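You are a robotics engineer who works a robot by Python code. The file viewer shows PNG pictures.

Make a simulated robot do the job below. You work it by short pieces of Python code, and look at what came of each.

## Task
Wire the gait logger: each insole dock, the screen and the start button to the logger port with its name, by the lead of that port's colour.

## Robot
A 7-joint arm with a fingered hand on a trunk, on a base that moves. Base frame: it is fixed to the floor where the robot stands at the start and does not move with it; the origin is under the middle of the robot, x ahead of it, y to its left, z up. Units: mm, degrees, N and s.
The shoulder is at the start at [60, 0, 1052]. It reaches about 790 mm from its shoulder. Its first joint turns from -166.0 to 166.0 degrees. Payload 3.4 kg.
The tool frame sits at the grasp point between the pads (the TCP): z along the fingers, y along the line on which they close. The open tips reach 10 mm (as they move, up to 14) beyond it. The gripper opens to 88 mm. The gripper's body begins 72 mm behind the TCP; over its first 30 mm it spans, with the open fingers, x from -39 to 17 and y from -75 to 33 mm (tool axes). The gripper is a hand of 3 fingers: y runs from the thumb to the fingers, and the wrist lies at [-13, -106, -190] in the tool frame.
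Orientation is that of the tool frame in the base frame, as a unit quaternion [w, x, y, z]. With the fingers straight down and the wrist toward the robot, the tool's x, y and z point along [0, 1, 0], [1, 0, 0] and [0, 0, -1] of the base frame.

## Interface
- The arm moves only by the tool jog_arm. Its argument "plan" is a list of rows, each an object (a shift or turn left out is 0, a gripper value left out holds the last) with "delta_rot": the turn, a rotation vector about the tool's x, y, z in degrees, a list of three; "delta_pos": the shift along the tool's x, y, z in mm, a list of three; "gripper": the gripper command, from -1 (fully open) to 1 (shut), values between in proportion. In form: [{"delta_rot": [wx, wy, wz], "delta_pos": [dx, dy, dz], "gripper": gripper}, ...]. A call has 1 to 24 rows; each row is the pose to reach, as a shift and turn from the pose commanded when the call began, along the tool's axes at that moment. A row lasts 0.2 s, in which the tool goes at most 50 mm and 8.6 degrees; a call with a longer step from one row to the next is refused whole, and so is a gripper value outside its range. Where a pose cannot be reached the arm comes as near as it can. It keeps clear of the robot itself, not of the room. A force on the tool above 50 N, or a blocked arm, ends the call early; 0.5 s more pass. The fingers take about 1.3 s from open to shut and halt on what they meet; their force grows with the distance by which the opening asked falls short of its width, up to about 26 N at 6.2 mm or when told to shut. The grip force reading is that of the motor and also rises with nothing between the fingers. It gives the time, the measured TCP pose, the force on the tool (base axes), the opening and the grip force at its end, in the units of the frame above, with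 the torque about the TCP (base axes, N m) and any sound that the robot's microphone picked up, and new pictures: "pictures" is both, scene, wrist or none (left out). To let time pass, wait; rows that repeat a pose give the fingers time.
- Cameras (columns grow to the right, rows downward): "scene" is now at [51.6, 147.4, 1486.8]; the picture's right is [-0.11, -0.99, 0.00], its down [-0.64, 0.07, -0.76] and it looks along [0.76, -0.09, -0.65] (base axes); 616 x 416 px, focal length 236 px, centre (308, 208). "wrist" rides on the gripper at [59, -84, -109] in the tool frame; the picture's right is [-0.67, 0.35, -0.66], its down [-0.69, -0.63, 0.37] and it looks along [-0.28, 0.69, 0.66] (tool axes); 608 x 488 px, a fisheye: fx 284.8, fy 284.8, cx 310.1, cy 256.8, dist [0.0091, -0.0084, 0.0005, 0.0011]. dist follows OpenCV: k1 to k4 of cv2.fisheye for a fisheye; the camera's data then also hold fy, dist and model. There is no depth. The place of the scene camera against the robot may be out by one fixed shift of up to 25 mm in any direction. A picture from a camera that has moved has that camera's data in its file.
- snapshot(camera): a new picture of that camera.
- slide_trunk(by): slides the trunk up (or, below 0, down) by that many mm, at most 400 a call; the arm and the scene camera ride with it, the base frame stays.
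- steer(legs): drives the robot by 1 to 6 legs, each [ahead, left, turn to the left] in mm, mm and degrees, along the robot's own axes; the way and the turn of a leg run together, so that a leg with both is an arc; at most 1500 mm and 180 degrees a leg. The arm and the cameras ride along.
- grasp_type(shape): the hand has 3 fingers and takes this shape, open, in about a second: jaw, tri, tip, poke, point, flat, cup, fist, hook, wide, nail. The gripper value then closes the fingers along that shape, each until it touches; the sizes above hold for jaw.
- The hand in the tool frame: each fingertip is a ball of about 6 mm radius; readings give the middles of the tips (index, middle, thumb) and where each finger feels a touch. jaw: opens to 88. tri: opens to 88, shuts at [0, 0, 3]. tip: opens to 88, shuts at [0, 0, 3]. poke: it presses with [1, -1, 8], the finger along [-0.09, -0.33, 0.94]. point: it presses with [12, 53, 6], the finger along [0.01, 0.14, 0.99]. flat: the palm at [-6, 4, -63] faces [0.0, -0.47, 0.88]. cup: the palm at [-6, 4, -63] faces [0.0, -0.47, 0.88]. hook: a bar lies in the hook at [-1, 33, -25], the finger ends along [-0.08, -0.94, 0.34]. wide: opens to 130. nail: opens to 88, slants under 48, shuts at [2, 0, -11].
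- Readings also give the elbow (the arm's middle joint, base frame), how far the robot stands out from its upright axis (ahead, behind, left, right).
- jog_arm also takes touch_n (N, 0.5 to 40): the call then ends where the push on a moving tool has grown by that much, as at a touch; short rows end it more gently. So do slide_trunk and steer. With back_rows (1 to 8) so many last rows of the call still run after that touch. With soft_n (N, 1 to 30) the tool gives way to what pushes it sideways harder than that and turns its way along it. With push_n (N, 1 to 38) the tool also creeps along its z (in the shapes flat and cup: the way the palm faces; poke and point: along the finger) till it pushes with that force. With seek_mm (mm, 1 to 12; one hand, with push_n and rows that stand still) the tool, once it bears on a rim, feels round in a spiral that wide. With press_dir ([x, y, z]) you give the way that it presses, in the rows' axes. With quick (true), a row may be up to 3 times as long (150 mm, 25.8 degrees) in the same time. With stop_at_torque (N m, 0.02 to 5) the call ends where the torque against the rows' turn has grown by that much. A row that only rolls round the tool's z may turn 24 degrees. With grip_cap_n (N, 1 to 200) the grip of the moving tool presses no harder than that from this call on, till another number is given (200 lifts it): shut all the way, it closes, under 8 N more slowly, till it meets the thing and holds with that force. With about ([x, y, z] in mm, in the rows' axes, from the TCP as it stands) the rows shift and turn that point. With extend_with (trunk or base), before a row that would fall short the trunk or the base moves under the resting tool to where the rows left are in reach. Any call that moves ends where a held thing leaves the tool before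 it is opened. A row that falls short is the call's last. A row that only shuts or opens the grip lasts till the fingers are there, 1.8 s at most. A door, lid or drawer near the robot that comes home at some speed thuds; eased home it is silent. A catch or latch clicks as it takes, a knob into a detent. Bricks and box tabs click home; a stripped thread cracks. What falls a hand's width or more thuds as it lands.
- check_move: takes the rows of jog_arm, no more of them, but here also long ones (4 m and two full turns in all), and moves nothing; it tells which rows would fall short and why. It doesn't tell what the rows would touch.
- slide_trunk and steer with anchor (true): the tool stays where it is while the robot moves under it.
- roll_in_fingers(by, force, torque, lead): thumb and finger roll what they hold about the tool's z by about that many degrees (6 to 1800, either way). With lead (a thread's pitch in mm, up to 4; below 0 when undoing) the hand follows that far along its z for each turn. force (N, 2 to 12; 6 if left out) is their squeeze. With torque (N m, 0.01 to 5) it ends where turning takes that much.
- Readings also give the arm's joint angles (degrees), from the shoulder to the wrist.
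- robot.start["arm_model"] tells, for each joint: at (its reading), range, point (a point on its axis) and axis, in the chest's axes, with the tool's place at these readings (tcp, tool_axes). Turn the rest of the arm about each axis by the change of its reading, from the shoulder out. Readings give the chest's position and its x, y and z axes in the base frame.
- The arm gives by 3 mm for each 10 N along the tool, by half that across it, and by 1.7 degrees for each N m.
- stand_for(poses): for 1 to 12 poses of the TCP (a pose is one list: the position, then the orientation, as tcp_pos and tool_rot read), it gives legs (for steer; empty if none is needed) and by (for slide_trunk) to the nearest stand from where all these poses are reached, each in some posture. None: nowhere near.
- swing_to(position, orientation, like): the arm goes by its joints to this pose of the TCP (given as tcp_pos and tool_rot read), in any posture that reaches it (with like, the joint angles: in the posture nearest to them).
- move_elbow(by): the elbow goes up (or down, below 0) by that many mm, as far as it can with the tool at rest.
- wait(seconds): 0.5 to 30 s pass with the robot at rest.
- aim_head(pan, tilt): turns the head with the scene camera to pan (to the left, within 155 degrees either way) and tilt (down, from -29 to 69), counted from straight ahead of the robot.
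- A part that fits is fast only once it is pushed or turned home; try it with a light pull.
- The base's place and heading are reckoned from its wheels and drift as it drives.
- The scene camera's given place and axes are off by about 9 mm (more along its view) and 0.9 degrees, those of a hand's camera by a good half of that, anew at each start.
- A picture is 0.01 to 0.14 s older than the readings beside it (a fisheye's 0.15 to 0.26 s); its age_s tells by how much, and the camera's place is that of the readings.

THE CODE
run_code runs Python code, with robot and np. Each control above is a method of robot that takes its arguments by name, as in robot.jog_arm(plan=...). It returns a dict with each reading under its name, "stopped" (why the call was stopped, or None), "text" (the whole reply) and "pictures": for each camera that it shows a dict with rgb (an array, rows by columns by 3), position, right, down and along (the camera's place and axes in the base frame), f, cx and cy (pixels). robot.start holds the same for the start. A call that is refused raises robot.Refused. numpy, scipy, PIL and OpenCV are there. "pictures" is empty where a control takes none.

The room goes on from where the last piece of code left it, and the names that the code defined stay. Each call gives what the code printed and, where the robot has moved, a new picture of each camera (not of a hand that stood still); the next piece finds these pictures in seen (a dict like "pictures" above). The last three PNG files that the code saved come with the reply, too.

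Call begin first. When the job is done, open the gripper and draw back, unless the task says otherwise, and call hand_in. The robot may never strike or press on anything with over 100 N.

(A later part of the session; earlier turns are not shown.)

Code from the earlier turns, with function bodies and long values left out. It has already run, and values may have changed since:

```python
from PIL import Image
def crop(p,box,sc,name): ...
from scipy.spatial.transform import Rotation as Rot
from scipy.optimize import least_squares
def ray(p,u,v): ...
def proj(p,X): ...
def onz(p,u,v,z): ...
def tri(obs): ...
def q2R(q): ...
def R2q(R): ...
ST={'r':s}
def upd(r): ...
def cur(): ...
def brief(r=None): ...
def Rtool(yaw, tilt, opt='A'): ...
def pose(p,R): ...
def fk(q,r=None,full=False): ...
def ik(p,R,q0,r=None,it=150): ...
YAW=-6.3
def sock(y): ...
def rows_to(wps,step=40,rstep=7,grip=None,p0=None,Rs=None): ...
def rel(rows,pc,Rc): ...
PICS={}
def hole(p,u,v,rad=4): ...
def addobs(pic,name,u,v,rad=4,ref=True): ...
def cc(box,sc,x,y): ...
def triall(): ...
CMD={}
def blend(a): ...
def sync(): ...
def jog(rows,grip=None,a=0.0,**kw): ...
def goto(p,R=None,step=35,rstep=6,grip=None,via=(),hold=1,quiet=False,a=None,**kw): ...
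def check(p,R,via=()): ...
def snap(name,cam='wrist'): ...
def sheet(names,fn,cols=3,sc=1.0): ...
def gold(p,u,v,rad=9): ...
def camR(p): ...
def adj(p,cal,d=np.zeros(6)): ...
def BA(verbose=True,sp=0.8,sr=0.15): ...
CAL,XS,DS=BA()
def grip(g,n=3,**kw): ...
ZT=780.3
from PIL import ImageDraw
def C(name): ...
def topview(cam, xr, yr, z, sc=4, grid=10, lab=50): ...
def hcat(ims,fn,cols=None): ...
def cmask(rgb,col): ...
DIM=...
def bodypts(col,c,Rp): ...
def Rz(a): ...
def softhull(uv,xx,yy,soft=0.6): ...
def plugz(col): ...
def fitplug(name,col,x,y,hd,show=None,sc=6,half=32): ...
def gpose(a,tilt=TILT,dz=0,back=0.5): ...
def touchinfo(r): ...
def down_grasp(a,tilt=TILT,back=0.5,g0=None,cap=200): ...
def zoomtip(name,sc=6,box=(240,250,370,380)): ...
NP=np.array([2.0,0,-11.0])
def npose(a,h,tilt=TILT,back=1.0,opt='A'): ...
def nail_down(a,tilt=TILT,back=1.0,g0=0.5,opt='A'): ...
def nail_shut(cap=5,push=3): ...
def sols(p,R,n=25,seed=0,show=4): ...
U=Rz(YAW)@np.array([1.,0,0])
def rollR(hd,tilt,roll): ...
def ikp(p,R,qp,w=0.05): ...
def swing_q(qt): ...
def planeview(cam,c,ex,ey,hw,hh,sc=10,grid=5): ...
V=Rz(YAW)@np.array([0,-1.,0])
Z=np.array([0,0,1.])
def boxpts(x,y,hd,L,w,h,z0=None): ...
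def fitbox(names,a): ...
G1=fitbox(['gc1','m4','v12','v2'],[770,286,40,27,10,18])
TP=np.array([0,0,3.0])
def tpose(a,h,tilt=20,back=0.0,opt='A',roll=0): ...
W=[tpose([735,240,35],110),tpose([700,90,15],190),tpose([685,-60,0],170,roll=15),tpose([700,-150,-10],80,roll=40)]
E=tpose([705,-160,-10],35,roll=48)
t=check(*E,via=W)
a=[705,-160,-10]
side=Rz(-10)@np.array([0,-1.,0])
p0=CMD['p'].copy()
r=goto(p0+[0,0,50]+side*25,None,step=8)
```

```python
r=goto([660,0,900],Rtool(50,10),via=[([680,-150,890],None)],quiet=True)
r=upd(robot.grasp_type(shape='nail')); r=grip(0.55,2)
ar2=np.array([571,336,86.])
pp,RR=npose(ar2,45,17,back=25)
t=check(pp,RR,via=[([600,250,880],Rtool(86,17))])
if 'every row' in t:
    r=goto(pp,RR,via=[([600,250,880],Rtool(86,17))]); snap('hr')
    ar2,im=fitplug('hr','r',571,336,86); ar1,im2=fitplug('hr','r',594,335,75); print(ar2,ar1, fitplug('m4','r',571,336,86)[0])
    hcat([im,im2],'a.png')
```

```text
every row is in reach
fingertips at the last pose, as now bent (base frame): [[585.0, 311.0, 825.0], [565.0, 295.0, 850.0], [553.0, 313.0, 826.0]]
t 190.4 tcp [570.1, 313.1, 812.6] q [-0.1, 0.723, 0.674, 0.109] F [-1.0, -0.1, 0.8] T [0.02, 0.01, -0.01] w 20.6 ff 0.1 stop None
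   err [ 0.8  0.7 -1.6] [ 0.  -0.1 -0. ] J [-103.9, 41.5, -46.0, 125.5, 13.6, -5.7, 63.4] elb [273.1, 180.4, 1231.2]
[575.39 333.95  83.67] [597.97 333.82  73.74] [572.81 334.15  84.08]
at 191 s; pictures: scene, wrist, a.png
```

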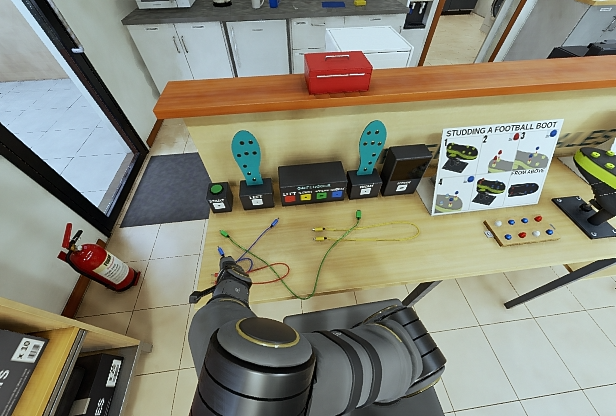

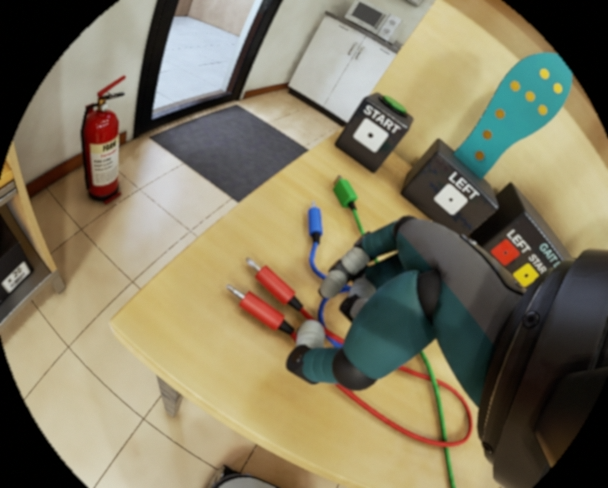

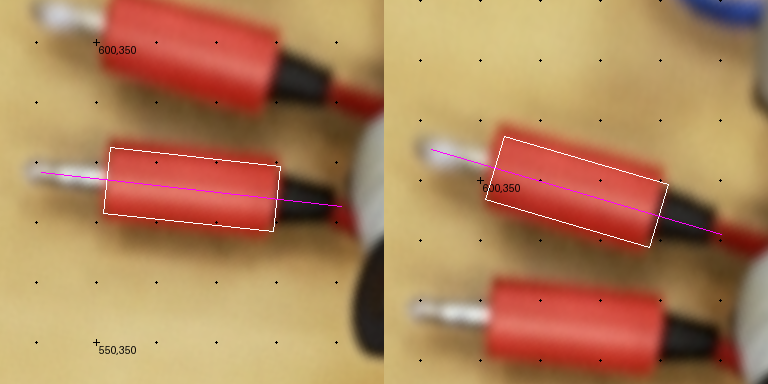

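```python
DIM['r']['pin']=DIM['b']['pin']=13.5
r=goto(CMD['p']+[0,0,40],None,quiet=True)
r=upd(robot.grasp_type(shape='poke')); print(touchinfo(r))
PK=np.array(r['fingertips'][0])
RR=rollR(80,5,-10); mid=np.array([586.7,336,0])
def pk(xy,h): return np.array([xy[0],xy[1],ZT+h])-RR@np.array([1.5,1,2.4])
r=goto(pk(mid,30),RR,quiet=True); snap('pk0')
r=goto(pk(mid,8.5),RR,step=3,touch_n=3); print(touchinfo(r))
if not r['stopped']:
    r=goto(pk(mid+[17,-3,0],8.5),RR,step=3,touch_n=3,quiet=True)
    r=goto(pk(mid+[-7,0,0],8.5),RR,step=3,touch_n=3,quiet=True)
    r=goto(pk(mid+[2,0,0],8.5),RR,step=4,quiet=True)
r=goto(pk(mid+[0,0,0],45),RR,step=10,quiet=True)
r=goto(*npose(ar2,70,17,back=25),quiet=True)
r=upd(robot.grasp_type(shape='nail')); r=grip(0.5,2)
r=goto(*npose(ar2,45,17,back=28)); snap('hr')
ar2,im=fitplug('hr','r',568,334,86); ar1,im2=fitplug('hr','r',614,331,70); print(ar2,ar1)
hcat([im,im2],'a.png')
```

```text
['fingertips: [[0.5, 5.3, 3.5], [-7.8, -2.3, -36.3], [11.6, 3.1, -32.3]]']
t 198.6 tcp [583.2, 335.1, 790.6] q [0.038, 0.762, 0.641, 0.089] F [1.0, -0.5, -0.7] T [0.01, 0.03, 0.04] w 0.0 ff 0.0 stop None
   err [-1.8  0.5 -0.3] [ 0.1  0.1 -0.3] J [-83.9, 45.0, -16.8, 108.7, 106.3, -34.1, -35.2] elb [325.0, 194.6, 1209.2]
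['fingertips: [[1.5, -0.2, 2.4], [-7.0, -2.9, -38.7], [4.9, -2.4, -33.1]]']
t 210.5 tcp [574.6, 308.1, 815.3] q [-0.099, 0.739, 0.658, 0.11] F [-0.1, 0.6, 0.1] T [0.01, 0.02, 0.0] w 22.8 ff 0.0 stop None
   err [2.2 0.7 1.1] [ 0.   0.1 -0.3] J [-80.1, 31.8, -21.2, 125.1, 71.1, -16.6, -3.5] elb [330.6, 147.0, 1255.2]
[568.45 335.86  85.33] [610.14 331.59  74.89]
at 211 s; pictures: scene, wrist, a.png
```

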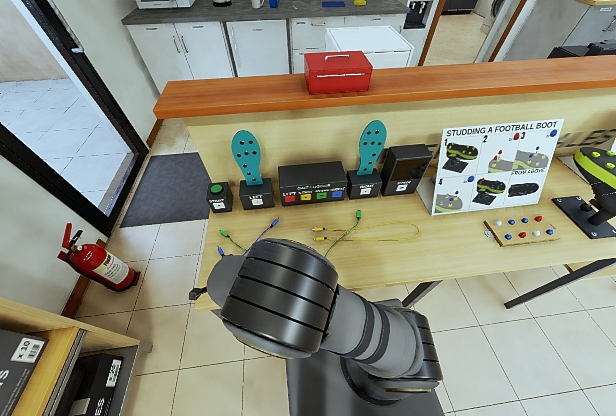

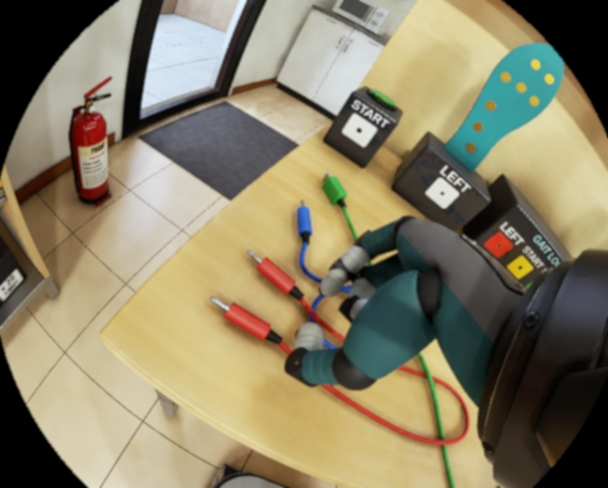

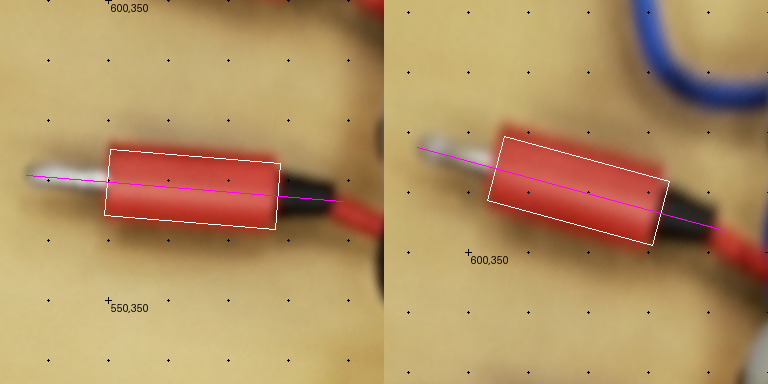

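```python
TILT=25
def cpose(c,hd,tilt=None,roll=0):
    R=rollR(hd,TILT if tilt is None else tilt,roll); return np.array(c,float)-R@NP,R
Wr=[cpose([570,320,860],85),cpose([600,230,890],60),cpose([680,120,870],15),cpose(XS['lLeft']-70*U,YAW)]
t=check(*cpose(XS['lLeft']-16*U,YAW),via=[npose(ar2,6,TILT)]+Wr)
if 'every row' in t:
    r=nail_down(ar2,TILT,1.5); snap('pre')
    if not r['stopped']:
        r=nail_shut(); snap('shut')
        r=goto(CMD['p']+[0,0,24],None,step=6); print(touchinfo(r))
        if not r['stopped']:
            r=grip(1.0,4,grip_cap_n=14); brief(); print(touchinfo(r))
        snap('held')
        hcat([zoomtip(n,4,(250,250,380,380)) for n in('pre','shut','held')],'a.png')
```

```text
every row is in reach
fingertips at the last pose, as now bent (base frame): [[792.0, 54.0, 824.0], [774.0, 78.0, 845.0], [795.0, 89.0, 825.0]]
down to h 5.5 F [-0.01, -1.02, 3.44] ['fingertips: [[2.7, 17.6, -11.2], [-8.8, -3.7, -40.1], [1.4, -17.5, -11.6]]', 'touch: [-, [-8.1, 2.1, -19.7], -]'] [569.2, 337.7, 777.4] 22.8
t 221.9 tcp [568.3, 339.0, 775.9] q [-0.146, 0.718, 0.661, 0.161] F [1.1, 0.2, 3.2] T [-0.01, -0.01, -0.03] w 7.9 ff 5.1 stop None
['fingertips: [[3.0, 8.4, -9.9], [-7.5, -2.5, -48.2], [2.0, -12.1, -12.8]]', 'touch: [[2.0, 6.0, -10.0], -, [2.3, -6.9, -11.0]]']
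t 223.8 tcp [568.3, 339.0, 799.3] q [-0.146, 0.719, 0.66, 0.159] F [0.0, -0.1, 1.0] T [-0.03, -0.01, -0.02] w 6.9 ff 5.2 stop None
   err [ 0.   0.  -0.6] [-0.1  0.2 -0.1] J [-69.7, 35.8, -8.7, 123.8, 47.2, -24.4, 21.2] elb [355.9, 146.8, 1241.9]
['fingertips: [[2.8, 7.5, -9.7], [-7.5, -2.5, -48.2], [2.0, -12.1, -12.8]]', 'touch: [[3.3, 5.1, -9.5], -, [1.4, -7.0, -10.4]]']
t 224.7 tcp [568.4, 339.2, 799.4] q [-0.145, 0.719, 0.66, 0.159] F [0.2, 0.4, -1.0] T [-0.01, 0.0, 0.0] w 5.1 ff 14.8 stop None
['fingertips: [[5.7, 7.1, -11.0], [-8.3, -2.0, -49.2], [0.9, -11.0, -11.3]]', 'touch: [[3.8, 3.8, -10.0], -, [1.9, -7.2, -8.7]]']
at 225 s; pictures: scene, wrist, a.png
```

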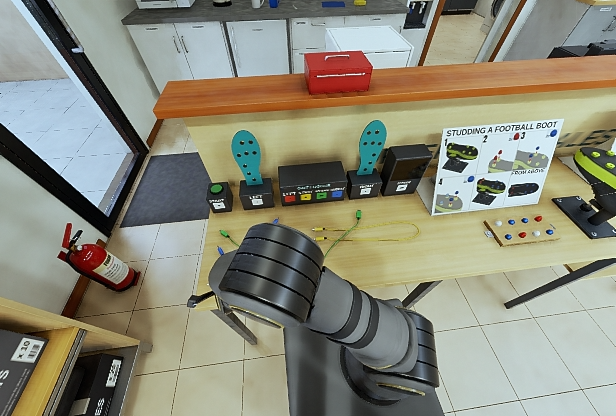

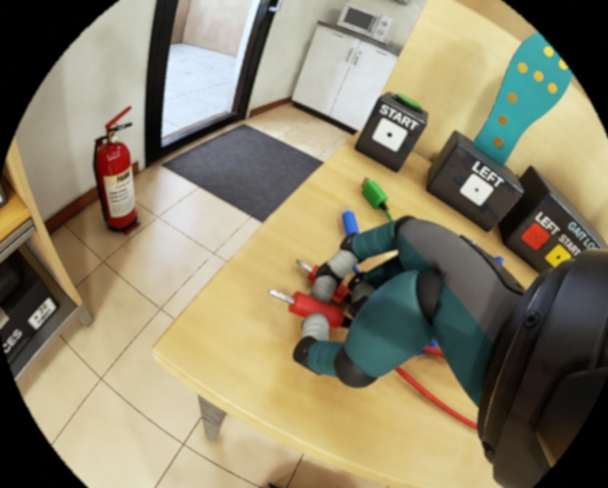

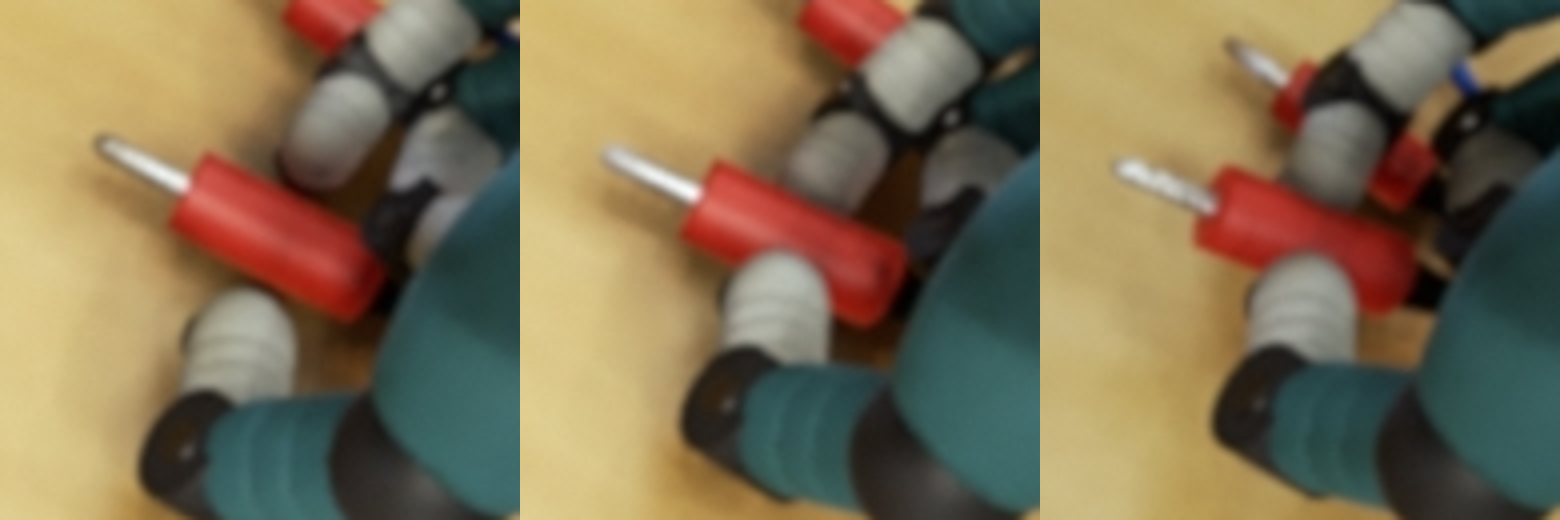

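```python
r=grip(1.0,2,grip_cap_n=6)
r=goto(CMD['p']+[0,0,-22.5],None,step=4,touch_n=2,quiet=True)
r=grip(0.5,3); 
r=goto(CMD['p']+[0,0,12],None,step=5,quiet=True)
r=goto(*npose(ar2,45,17,back=28)); snap('hr')
ar2,im=fitplug('hr','r',*ar2); print(ar2)
TILT=20
r=nail_down(ar2,TILT,2.0); snap('pre')
if not r['stopped']:
    r=nail_shut(); snap('shut')
    r=goto(CMD['p']+[0,0,24],None,step=6); print(touchinfo(r))
    if not r['stopped']:
        r=grip(1.0,4,grip_cap_n=8); brief(); print(touchinfo(r))
    snap('held')
    hcat([zoomtip(n,4,(250,250,380,380)) for n in('pre','shut','held')],'a.png')
```

```text
t 231.9 tcp [566.1, 308.1, 815.4] q [-0.103, 0.728, 0.669, 0.108] F [0.3, -0.2, -0.2] T [0.02, 0.03, 0.01] w 21.6 ff 0.1 stop None
   err [-0.2 -1.2  1.2] [ 0.2  0.3 -0.1] J [-79.7, 30.8, -20.0, 126.6, 67.4, -17.1, -0.9] elb [329.3, 143.5, 1260.1]
[569.08 337.49  84.21]
down to h 6.5 F [0.41, -0.07, 2.96] ['fingertips: [[1.7, 16.7, -9.8], [-7.8, -3.1, -39.5], [2.2, -16.8, -11.6]]', 'touch: [[-1.7, 13.2, -5.3], -, [-2.0, -13.8, -4.9]]'] [568.9, 337.5, 776.7] 21.9
t 242.5 tcp [569.1, 337.4, 774.0] q [-0.117, 0.729, 0.662, 0.128] F [0.4, 1.3, 4.9] T [-0.02, -0.02, 0.01] w 7.6 ff 4.7 stop None
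['fingertips: [[2.9, 5.9, -10.8], [-6.8, -3.0, -45.6], [2.4, -12.9, -12.1]]', 'touch: [[1.5, 6.0, -9.6], -, [1.1, -8.4, -10.0]]']
t 244.4 tcp [569.5, 337.7, 798.4] q [-0.118, 0.73, 0.662, 0.127] F [0.4, 0.1, -0.3] T [-0.01, -0.02, 0.03] w 7.3 ff 3.1 stop None
   err [0.4 0.3 0.4] [-0.   0.2 -0. ] J [-77.3, 36.5, -15.6, 121.2, 63.7, -19.1, 6.2] elb [340.9, 161.4, 1242.4]
['fingertips: [[3.1, 7.7, -11.0], [-7.2, -2.7, -45.8], [2.4, -12.9, -12.1]]', 'touch: [[3.3, 4.2, -10.3], -, [2.0, -8.4, -11.2]]']
t 245.4 tcp [569.4, 337.9, 798.5] q [-0.118, 0.73, 0.662, 0.127] F [0.3, -0.5, 0.3] T [-0.02, -0.05, -0.02] w 7.2 ff 3.6 stop None
['fingertips: [[3.1, 7.7, -11.0], [-7.2, -2.7, -45.8], [2.4, -12.9, -12.1]]', 'touch: [[3.1, 4.1, -10.3], -, [2.7, -8.1, -10.9]]']
at 246 s; pictures: scene, wrist, a.png
```

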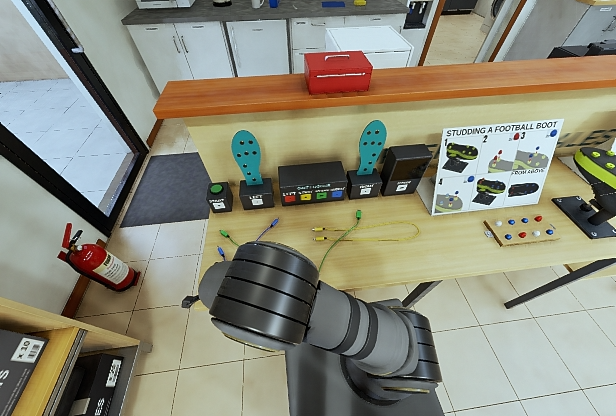

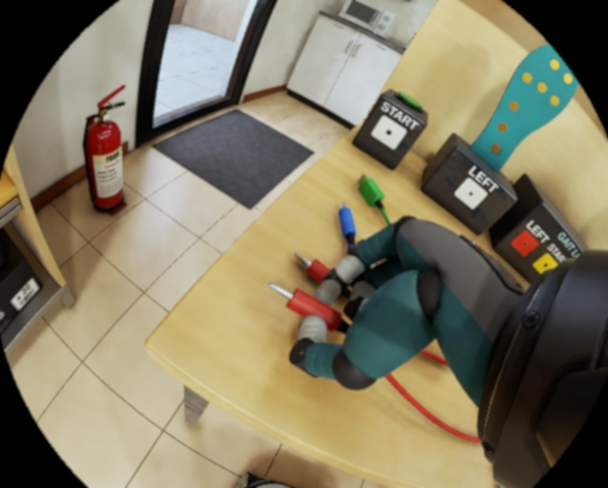

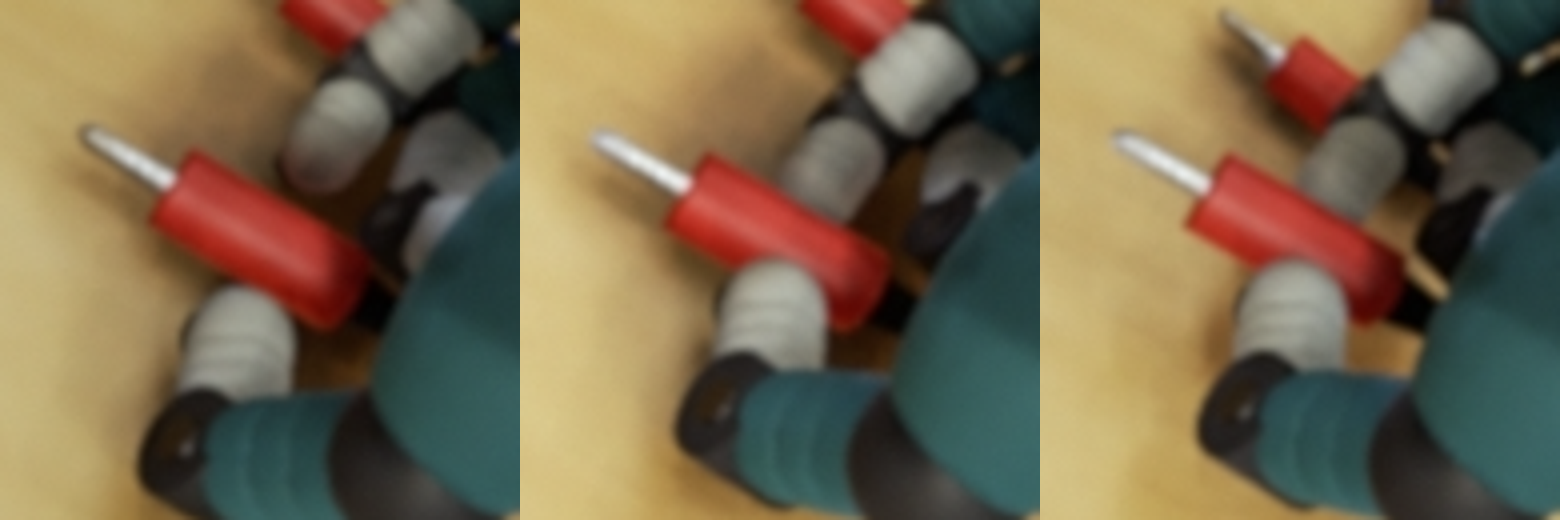

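```python
PICS['r2shut']=PICS['shut']
Wr=[cpose([570,320,860],85),cpose([600,230,890],60),cpose([680,120,870],15)]
E=cpose(XS['lLeft']-60*U,YAW)
t=check(*E,via=Wr)
if 'every row' in t:
    r=goto(*E,via=Wr,step=18,rstep=4); print(touchinfo(r)); snap('i1')
    hcat([zoomtip(n,5,(200,230,360,360)) for n in('r2shut','i1')],'a.png')
```

```text
every row is in reach
fingertips at the last pose, as now bent (base frame): [[749.0, 66.0, 822.0], [729.0, 80.0, 852.0], [750.0, 87.0, 824.0]]
t 252.6 tcp [751.9, 74.8, 814.7] q [0.008, 0.984, -0.057, 0.171] F [0.3, -0.2, -0.7] T [0.02, -0.02, 0.01] w 7.4 ff 3.9 stop None
   err [-0.6 -0.4  2. ] [ 0.2  0.3 -0.3] J [-44.3, 51.8, -17.7, 86.6, 146.8, -54.9, -28.0] elb [455.7, 123.7, 1187.1]
['fingertips: [[3.6, 7.4, -10.7], [-7.7, -2.1, -46.8], [2.5, -13.0, -11.6]]', 'touch: [[2.8, 4.3, -10.4], -, [2.5, -7.8, -10.8]]']
at 253 s; pictures: scene, wrist, a.png
```

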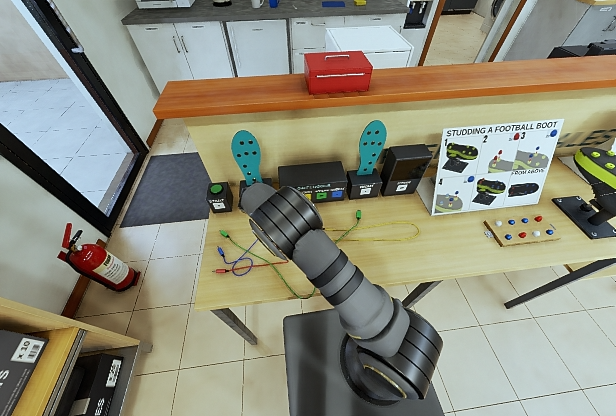

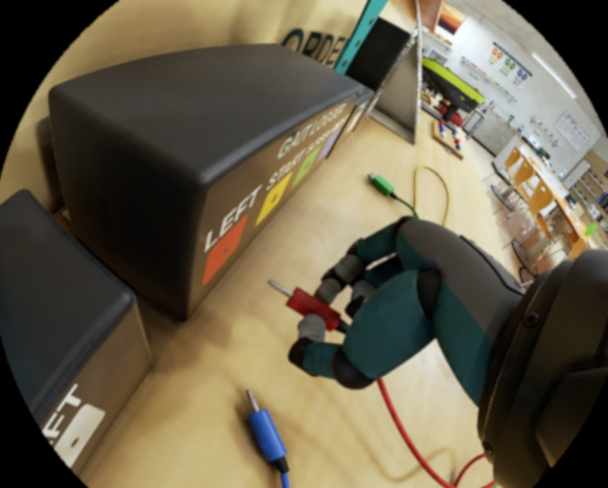

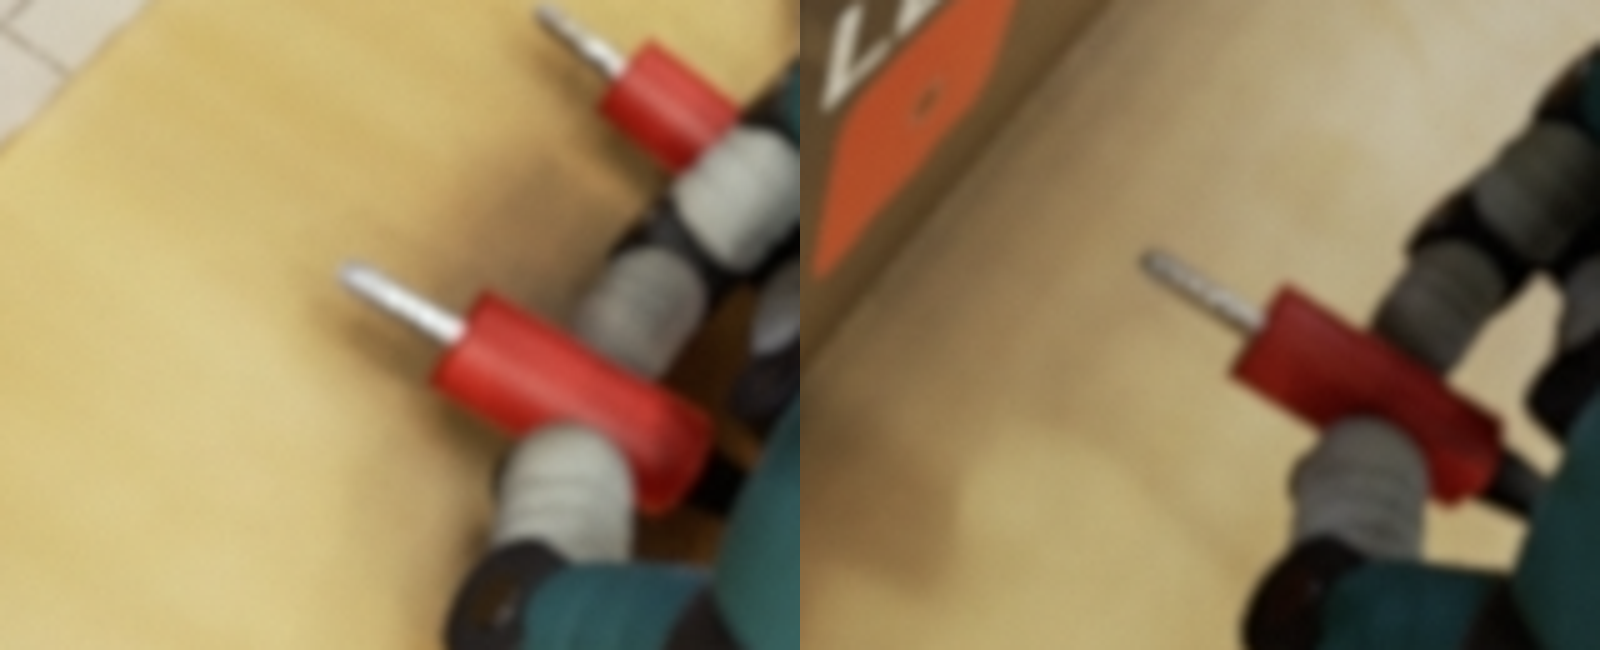

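```python
def ranges(name,pts,z):
    cam=C(name); return [float(np.linalg.norm(onz(cam,*uv,z)-cam['position'])) for uv in pts]
def inhand(name,pts,rng):
    cam=C(name); return np.array([ray(cam,*uv)[0]+ray(cam,*uv)[1]*d for uv,d in zip(pts,rng)])
def hdpitch(d): return np.degrees(np.arctan2(d[1],d[0])),np.degrees(np.arctan2(d[2],np.hypot(d[0],d[1])))
def uvw(d): return np.array([d@U,-(d@V),d[2]])   # toward face, left, up
pts0=[(268,283.6),(291.8,298.2),(337,325)]
RG=ranges('r2shut',pts0,ZT+5.5); P=inhand('r2shut',pts0,RG); print(RG,P,np.linalg.norm(P[0]-P[1]),np.linalg.norm(P[2]-P[1]),hdpitch(P[0]-P[2]))
pc=PICS['r2shut']; print('tool frame',(P-pc['tcp'])@pc['R'])
pts1=[(268.4,281.6),(291.6,296.4),(336.4,323)]
P=inhand('i1',pts1,RG); print(P,hdpitch(P[0]-P[2]))
print('hole pred',proj(C('i1'),XS['lLeft']),'seen',hole(PICS['i1'],225.4,250.4,4))
print('tip-hole (fwd,left,up)',uvw(P[0]-XS['lLeft']))
o,d=ray(C('i1'),225.4,250.4); Xh=o+d*((XS['lLeft']-o)@d); print('hole on seen ray',uvw(Xh-XS['lLeft']),uvw(P[0]-Xh))
Xs=np.array([XS[k] for k in('dStart','dLeft','lLeft','lStart','lScr','lRight','dRight','dScr')]); print(np.degrees(np.arctan(np.polyfit(Xs[:,1],Xs[:,0],1)[0])),[uvw(x-XS['lLeft']).round(1) for x in Xs])
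```

```text
[147.70184093934995, 147.87847909955235, 152.14680574229226] [[567.43 366.12 785.8 ]
 [566.1  351.76 785.8 ]
 [563.56 324.04 785.8 ]] 14.420828810838406 27.834831776657737 (np.float64(84.74534834439132), np.float64(0.0))
tool frame [[ 30.75  -4.64  -1.16]
 [ 17.2   -4.58  -6.09]
 [ -8.96  -4.45 -15.6 ]]
[[781.78  72.1  824.97]
 [767.67  73.86 824.82]
 [740.22  76.81 824.77]] (np.float64(-6.455810414669866), np.float64(0.27487267923515407))
hole pred [222.15 253.57] seen (225.39374344634743, 250.4229290457882)
tip-hole (fwd,left,up) [-28.71   0.17   1.21]
hole on seen ray [-0.56 -1.96  1.28] [-28.15   2.12  -0.07]
7.3768981344999895 [array([  5.4, 254. ,  -1.3]), array([  2.2, 118.5,  -0.5]), array([ 0., -0.,  0.]), array([ -0.8, -58.2,   0. ]), array([  -1.6, -116.5,   -0. ]), array([  -2.9, -175. ,    0.5]), array([  -4.9, -283.4,    1.1]), array([  -7.7, -423.7,    1.7])]
at 253 s; pictures: none, as the robot has not moved
```

```python
YAW=-7.3; U=Rz(YAW)@np.array([1.,0,0]); V=Rz(YAW)@np.array([0,-1.,0]); Lf=-V
def vec(f=0,l=0,u=0): return f*U+l*Lf+u*Z
def refine(name,obs,sp=1.0,sr=0.15):
    p=PICS[name]
    def f(d):
        cam=adj(p,CAL,d); return np.r_[np.concatenate([(proj(cam,XS[n])-uv)/0.6 for n,uv in obs.items()]),d[:3]/sp,d[3:]/sr]
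    s_=least_squares(f,np.zeros(6)); DS[name]=s_.x; print('refine',s_.x,(s_.fun[:2*len(obs)]*0.6).round(1))
print({k:proj(C('i1'),XS[k]).round(1) for k in('dLeft','lStart','lScr')}, hole(PICS['i1'],72,446,4), hole(PICS['i1'],273,206,3))
refine('i1',dict(lLeft=(225.4,250.4),dLeft=hole(PICS['i1'],72,446,4),lStart=hole(PICS['i1'],273,206,3)))
P=inhand('i1',pts1,RG); e=uvw(P[0]-XS['lLeft']); print(e,hdpitch(P[0]-P[2]))
def turn_about(pt,Rw):
    return pt+Rw@(CMD['p']-pt),Rw@CMD['R']
pp,RR=turn_about(P[0],Rz(-0.9))
r=goto(pp+vec(-e[0]-8,-e[1],-e[2]),RR,step=5); snap('i2')
zoomtip('i2',9,(215,235,335,335)).save('a.png')
print(proj(C('i2'),XS['lLeft']))
```

```text
{'dLeft': array([ 70.9, 446.5]), 'lStart': array([272.3, 200.2]), 'lScr': array([305.2, 167.2])} (74.40488912636923, 443.14520438151214) (276.37776983559684, 208.86954967834163)
refine [ 0.74  2.38  1.49 -0.35  0.    0.57] [ 0.4  4.5  0.5  0.1 -1.3 -6. ]
[-27.32   1.47   3.23] (np.float64(-5.880125025306724), np.float64(0.30992721136548634))
t 254.4 tcp [769.9, 70.5, 809.2] q [0.011, 0.983, -0.065, 0.17] F [0.0, 0.0, -0.8] T [-0.01, -0.02, 0.0] w 7.4 ff 3.8 stop None
   err [-1.4 -1.1 -0.9] [ 0.   0.3 -0.3] J [-39.3, 54.6, -13.5, 80.4, 144.3, -58.0, -28.3] elb [473.6, 110.9, 1174.4]
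[253.66 273.72]
at 255 s; pictures: scene, wrist, a.png
```

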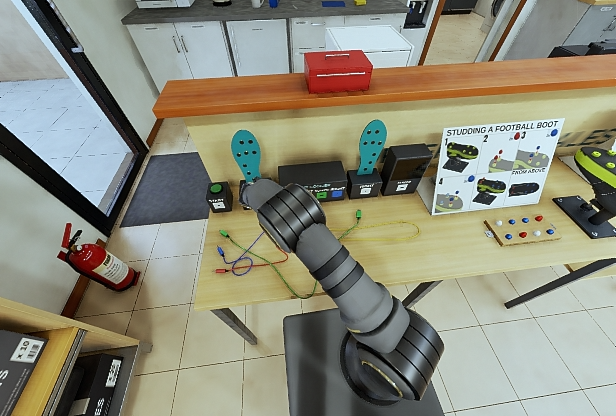

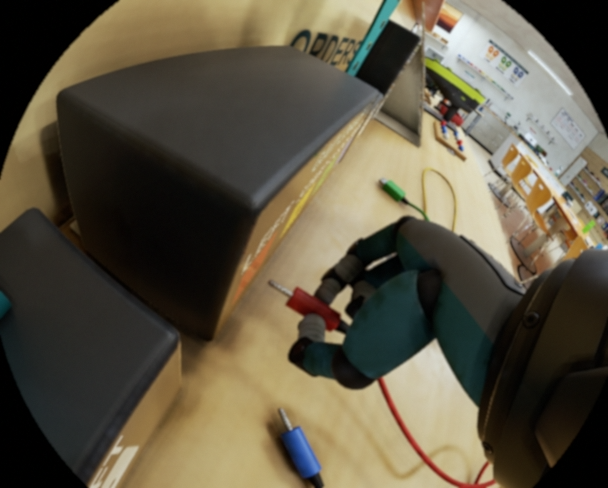

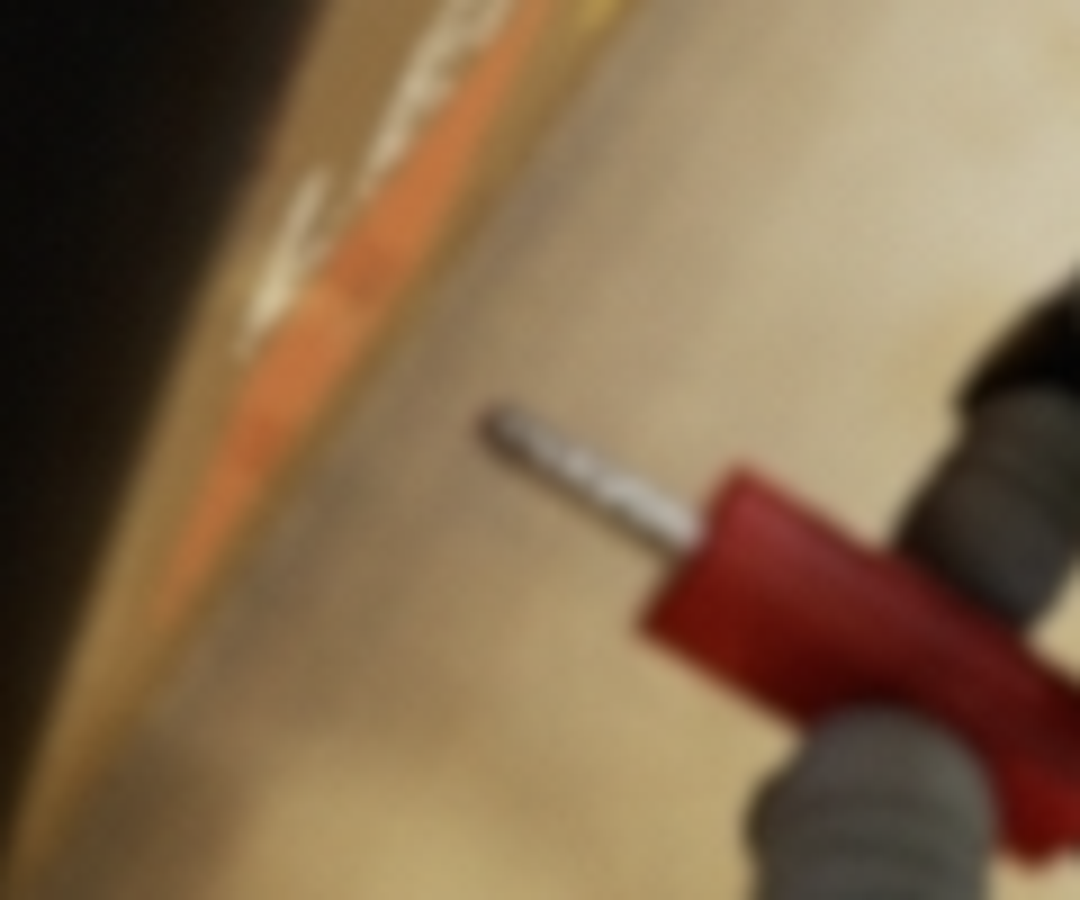

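```python
crop(PICS['i1'],(190,150,330,300),6,'a.png')
del DS['i1']
refine('i1',dict(lLeft=(225.4,250.4),dLeft=hole(PICS['i1'],72,446,4)))
P=inhand('i1',pts1,RG); e1=uvw(P[0]-XS['lLeft']); print('i1',e1,hdpitch(P[0]-P[2]))
print('cmd move',uvw(PICS['i2']['cp']-PICS['i1']['cp']),'read',uvw(PICS['i2']['tcp']-PICS['i1']['tcp']),'cam',uvw(PICS['i2']['position']-PICS['i1']['position']))
pts2=[cc((215,235),9,483,417),cc((215,235),9,688,545),(336.4,323)]
P=inhand('i2',pts2,RG); print('i2 raw',uvw(P[0]-XS['lLeft']))
refine('i2',dict(lLeft=(251.1,270.8)))
P=inhand('i2',pts2,RG); print('i2',uvw(P[0]-XS['lLeft']),hdpitch(P[0]-P[2]))
```

```text
refine [ 0.66  1.92 -0.42  0.13 -0.03 -0.01] [-0.   0.3 -0.2  0. ]
i1 [-28.28   1.94   0.59] (np.float64(-6.466766059462232), np.float64(0.29094477219479753))
cmd move [19.28 -0.98 -3.23] read [18.39 -1.88 -5.5 ] cam [21.64 -1.26 -3.6 ]
i2 raw [-8.41 -2.38 -1.96]
refine [-1.47  0.46 -0.39  0.03  0.07 -0.05] [0.2 0.2]
i2 [-10.15  -2.06  -2.4 ] (np.float64(-7.551390890187649), np.float64(0.2951899881729862))
at 255 s; pictures: a.png
```

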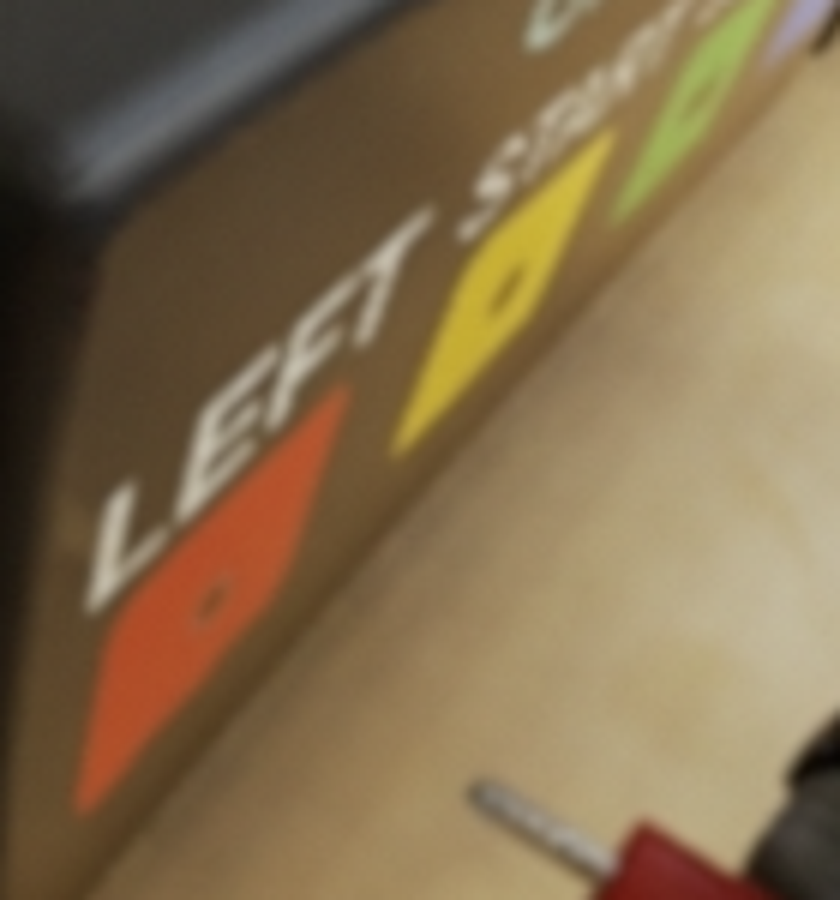

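```python
p0=CMD['p'].copy()
r=goto(p0+vec(-25,0.5,2.5),None,step=6,quiet=True)
r=goto(p0+vec(-10,0.5,2.5),None,step=4); snap('i3')
def zoomat(name,box,sc,marks=()):
    im=Image.fromarray(PICS[name]['rgb']).crop(box); im=im.resize((im.width*sc,im.height*sc),Image.BICUBIC); d=ImageDraw.Draw(im)
    for x in range((box[0]//10+1)*10,box[2],10):
        d.line([(x-box[0])*sc,0,(x-box[0])*sc,5],fill=(0,255,255)); d.text(((x-box[0])*sc-8,6),str(x),fill=(0,255,255))
    for y in range((box[1]//10+1)*10,box[3],10):
        d.line([0,(y-box[1])*sc,5,(y-box[1])*sc],fill=(0,255,255)); d.text((7,(y-box[1])*sc-5),str(y),fill=(0,255,255))
    for u,v in marks:
        x,y=(u-box[0])*sc,(v-box[1])*sc; d.ellipse([x-2,y-2,x+2,y+2],outline=(0,255,255))
    return im
zoomat('i3',(200,180,350,340),6,[proj(C('i3'),XS[k]) for k in('lLeft','lStart')]+pts1).save('a.png')
print([proj(C('i3'),XS[k]) for k in('lLeft','lStart','dLeft')])
```

```text
t 258.3 tcp [759.3, 72.8, 811.1] q [0.01, 0.983, -0.064, 0.171] F [-0.8, -0.1, 0.0] T [0.01, 0.01, 0.02] w 7.4 ff 4.0 stop None
   err [-2.2 -0.6 -1.5] [ 0.1  0.2 -0.1] J [-40.1, 52.6, -13.0, 83.9, 143.2, -57.4, -26.4] elb [465.1, 111.6, 1178.8]
[array([232.39, 258.85]), array([280.12, 202.96]), array([ 83.95, 463.72])]
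at 259 s; pictures: scene, wrist, a.png
```

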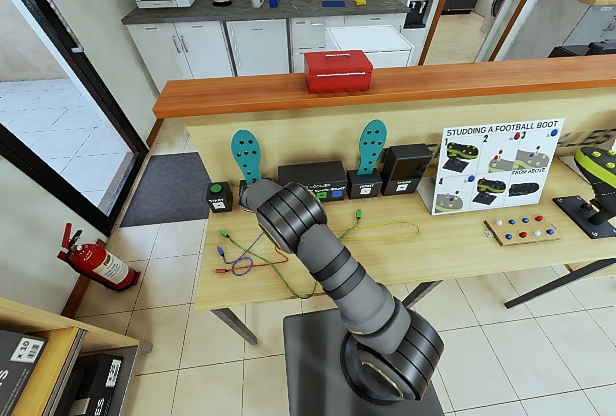

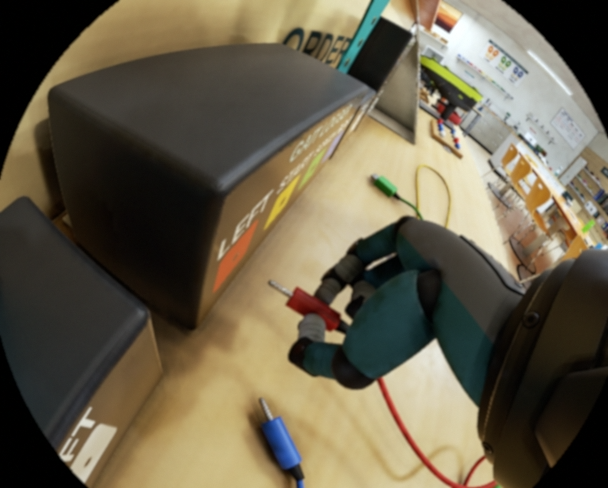

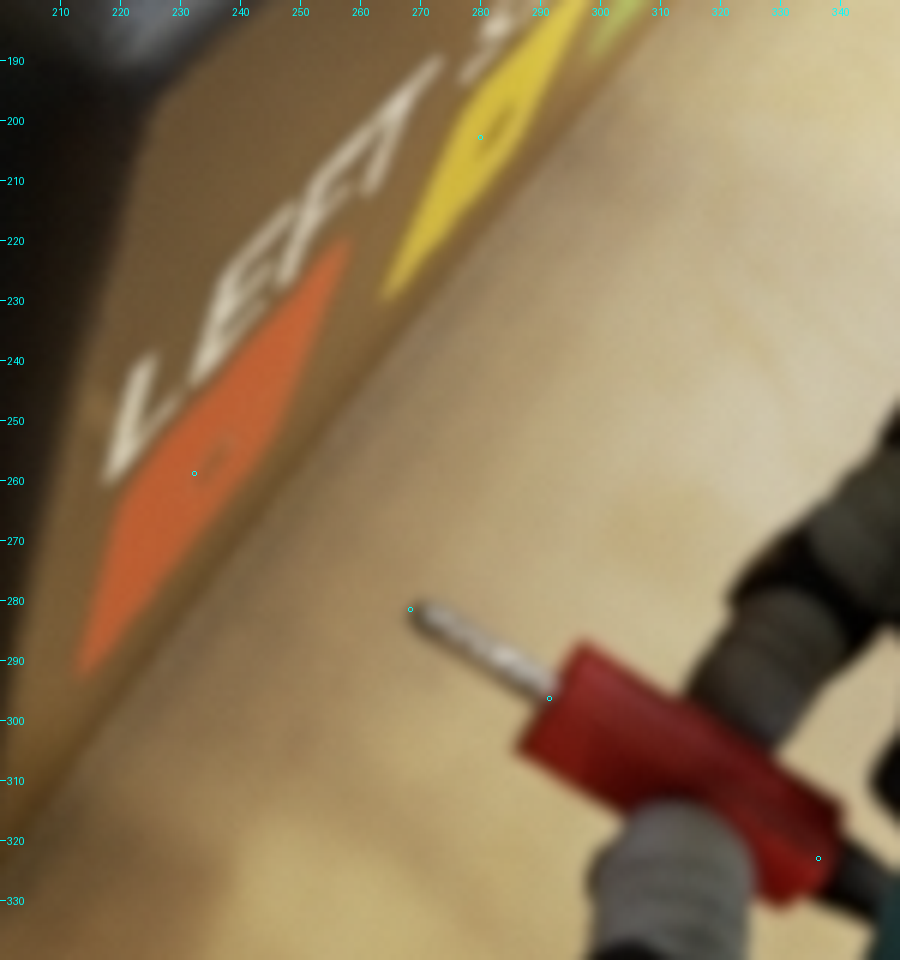

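```python
print(hole(PICS['i3'],89,461,4))
refine('i3',dict(lLeft=(235.2,256.9),lStart=(282.2,201.4)))
pts3=[(268.7,281.2),(291.9,296),(336.4,322.7)]
P=inhand('i3',pts3,RG); e=uvw(P[0]-XS['lLeft']); print(e,hdpitch(P[0]-P[2]))
FACE=CMD['p']+vec(-e[0],-e[1],-e[2])   # TCP where the tip is in the hole's mouth
RI=CMD['R'].copy()
def probe(l=0,u=0,f0=-4,f1=7,df=1.0,lim=1.8,verbose=True):
    goto(FACE+vec(f0,l,u),RI,step=4,quiet=True,touch_n=3)
    if ST['r']['stopped']: print('early',ST['r']['stopped']); return None
    log=[]
    for f in np.arange(f0+df,f1+.01,df):
        r=jog([(FACE+vec(f,l,u),RI)]*3); F=uvw(np.array(r['mean force'])); log.append((f,F))
        if verbose: print(round(f,1),F.round(1),uvw(np.array(r['tcp_pos'])-FACE).round(1),r['fingertips'][0],r['fingertips'][2])
        if -F[0]>lim or r['stopped']: break
    return log
log=probe(); snap('i4'); zoomat('i4',(230,240,350,340),8,pts3).save('a.png')
```

```text
(88.14769133459835, 461.8232131562302)
refine [ 0.67  1.   -0.75  0.08 -0.03  0.02] [-0.2  0.1  0.   0.1]
[-21.35  -0.08  -2.21] (np.float64(-7.4681536241832545), np.float64(0.29648226706527697))
-3.0 [0.3 0.1 0.3] [-4.9 -2.4 -1.2] [3.6, 7.4, -10.7] [2.5, -13.0, -11.6]
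-2.0 [ 0.1  0.5 -0.2] [-2.7 -2.2 -2.3] [3.6, 7.4, -10.7] [2.5, -13.0, -11.6]
-1.0 [ 0.1 -0.1  0.4] [-0.8 -2.1 -1.4] [3.6, 7.4, -10.7] [2.5, -13.0, -11.6]
0.0 [ 0.1  0.  -0.1] [-0.8 -2.1 -1.3] [3.6, 7.4, -10.7] [2.5, -13.0, -11.6]
1.0 [-0.5 -0.1 -0.5] [-0.2 -1.1 -0.7] [3.6, 7.4, -10.7] [2.5, -13.0, -11.6]
2.0 [-0.4 -0.2 -0.4] [ 0.3 -1.2 -0.2] [3.6, 7.4, -10.7] [2.5, -13.0, -11.6]
3.0 [-1.3 -0.2  0.3] [ 1.2 -0.3 -0.2] [3.6, 7.4, -10.7] [2.2, -12.1, -12.4]
4.0 [-2.5 -0.  -0.2] [ 1.6 -0.5 -0.6] [2.5, 8.2, -9.7] [2.2, -11.6, -11.6]
at 267 s; pictures: scene, wrist, a.png
```

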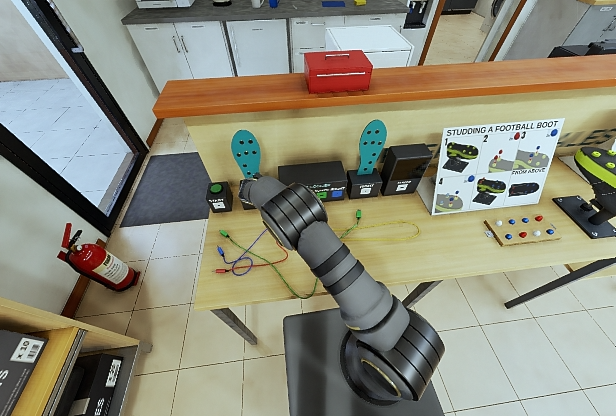

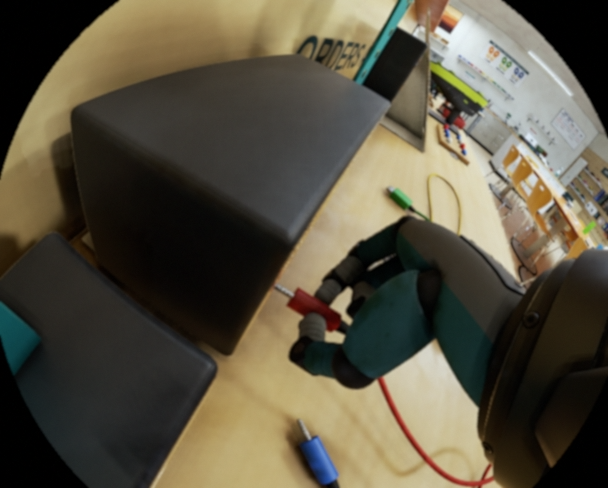

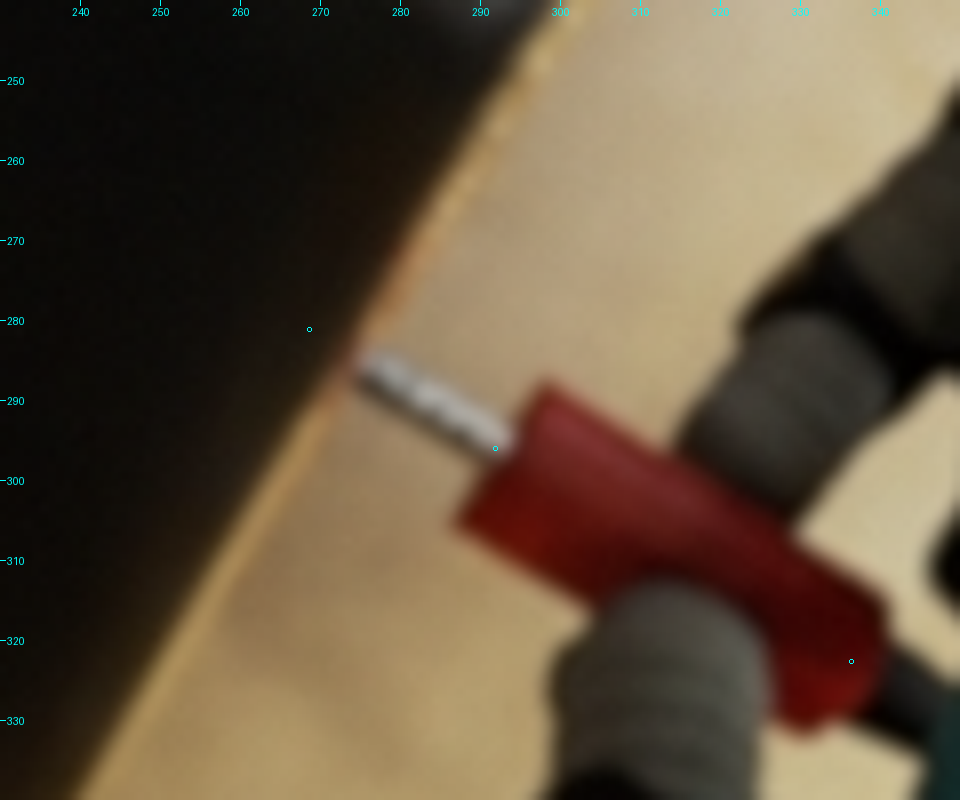

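```python
def push(f0,f1,lim,l=0,u=0,df=1.0):
    for f in np.arange(f0,f1+.01,df):
        r=jog([(FACE+vec(f,l,u),RI)]*3); F=uvw(np.array(r['mean force']))
        ex=[x for x in r['text'].split('\n') if 'sound' in x or 'hear' in x or 'click' in x]
        print(round(f,1),F.round(1),uvw(np.array(r['tcp_pos'])-FACE).round(1),r['fingertips'][0],r['fingertips'][2],r['finger_force'],ex,r['stopped'] or '')
        if -F[0]>lim or r['stopped']: break
    return f
f=push(5,11,7); snap('i5'); zoomat('i5',(230,240,350,340),8,pts3).save('a.png')
```

```text
5.0 [-3.   0.3 -0. ] [ 3.3 -2.  -0.6] [3.4, 6.8, -10.5] [1.6, -11.7, -12.3] 8.0 [] 
6.0 [-3.3 -0.3  0.2] [ 3.5 -0.5  1. ] [3.4, 6.8, -10.5] [1.6, -11.7, -12.3] 8.2 [] 
7.0 [-4.4 -0.5 -0.1] [ 4.2 -2.   0.1] [3.4, 6.8, -10.5] [1.6, -11.7, -12.3] 8.1 [] 
8.0 [-2.9 -0.2  0.2] [ 5.7 -0.7 -1.2] [3.4, 6.8, -10.5] [1.6, -11.7, -12.3] 7.5 [] 
9.0 [-2.7 -0.1  0. ] [ 4.6  0.1 -1.8] [3.4, 6.8, -10.5] [1.6, -11.7, -12.3] 7.6 [] 
10.0 [-3.8 -0.6 -0.2] [ 6.   0.3 -0.3] [3.4, 6.8, -10.5] [1.6, -11.7, -12.3] 8.4 [] 
11.0 [-5.3 -0.7  0.4] [ 6.6 -0.  -1. ] [3.4, 6.8, -10.5] [1.6, -11.7, -12.3] 8.0 []
at 273 s; pictures: scene, wrist, a.png
```

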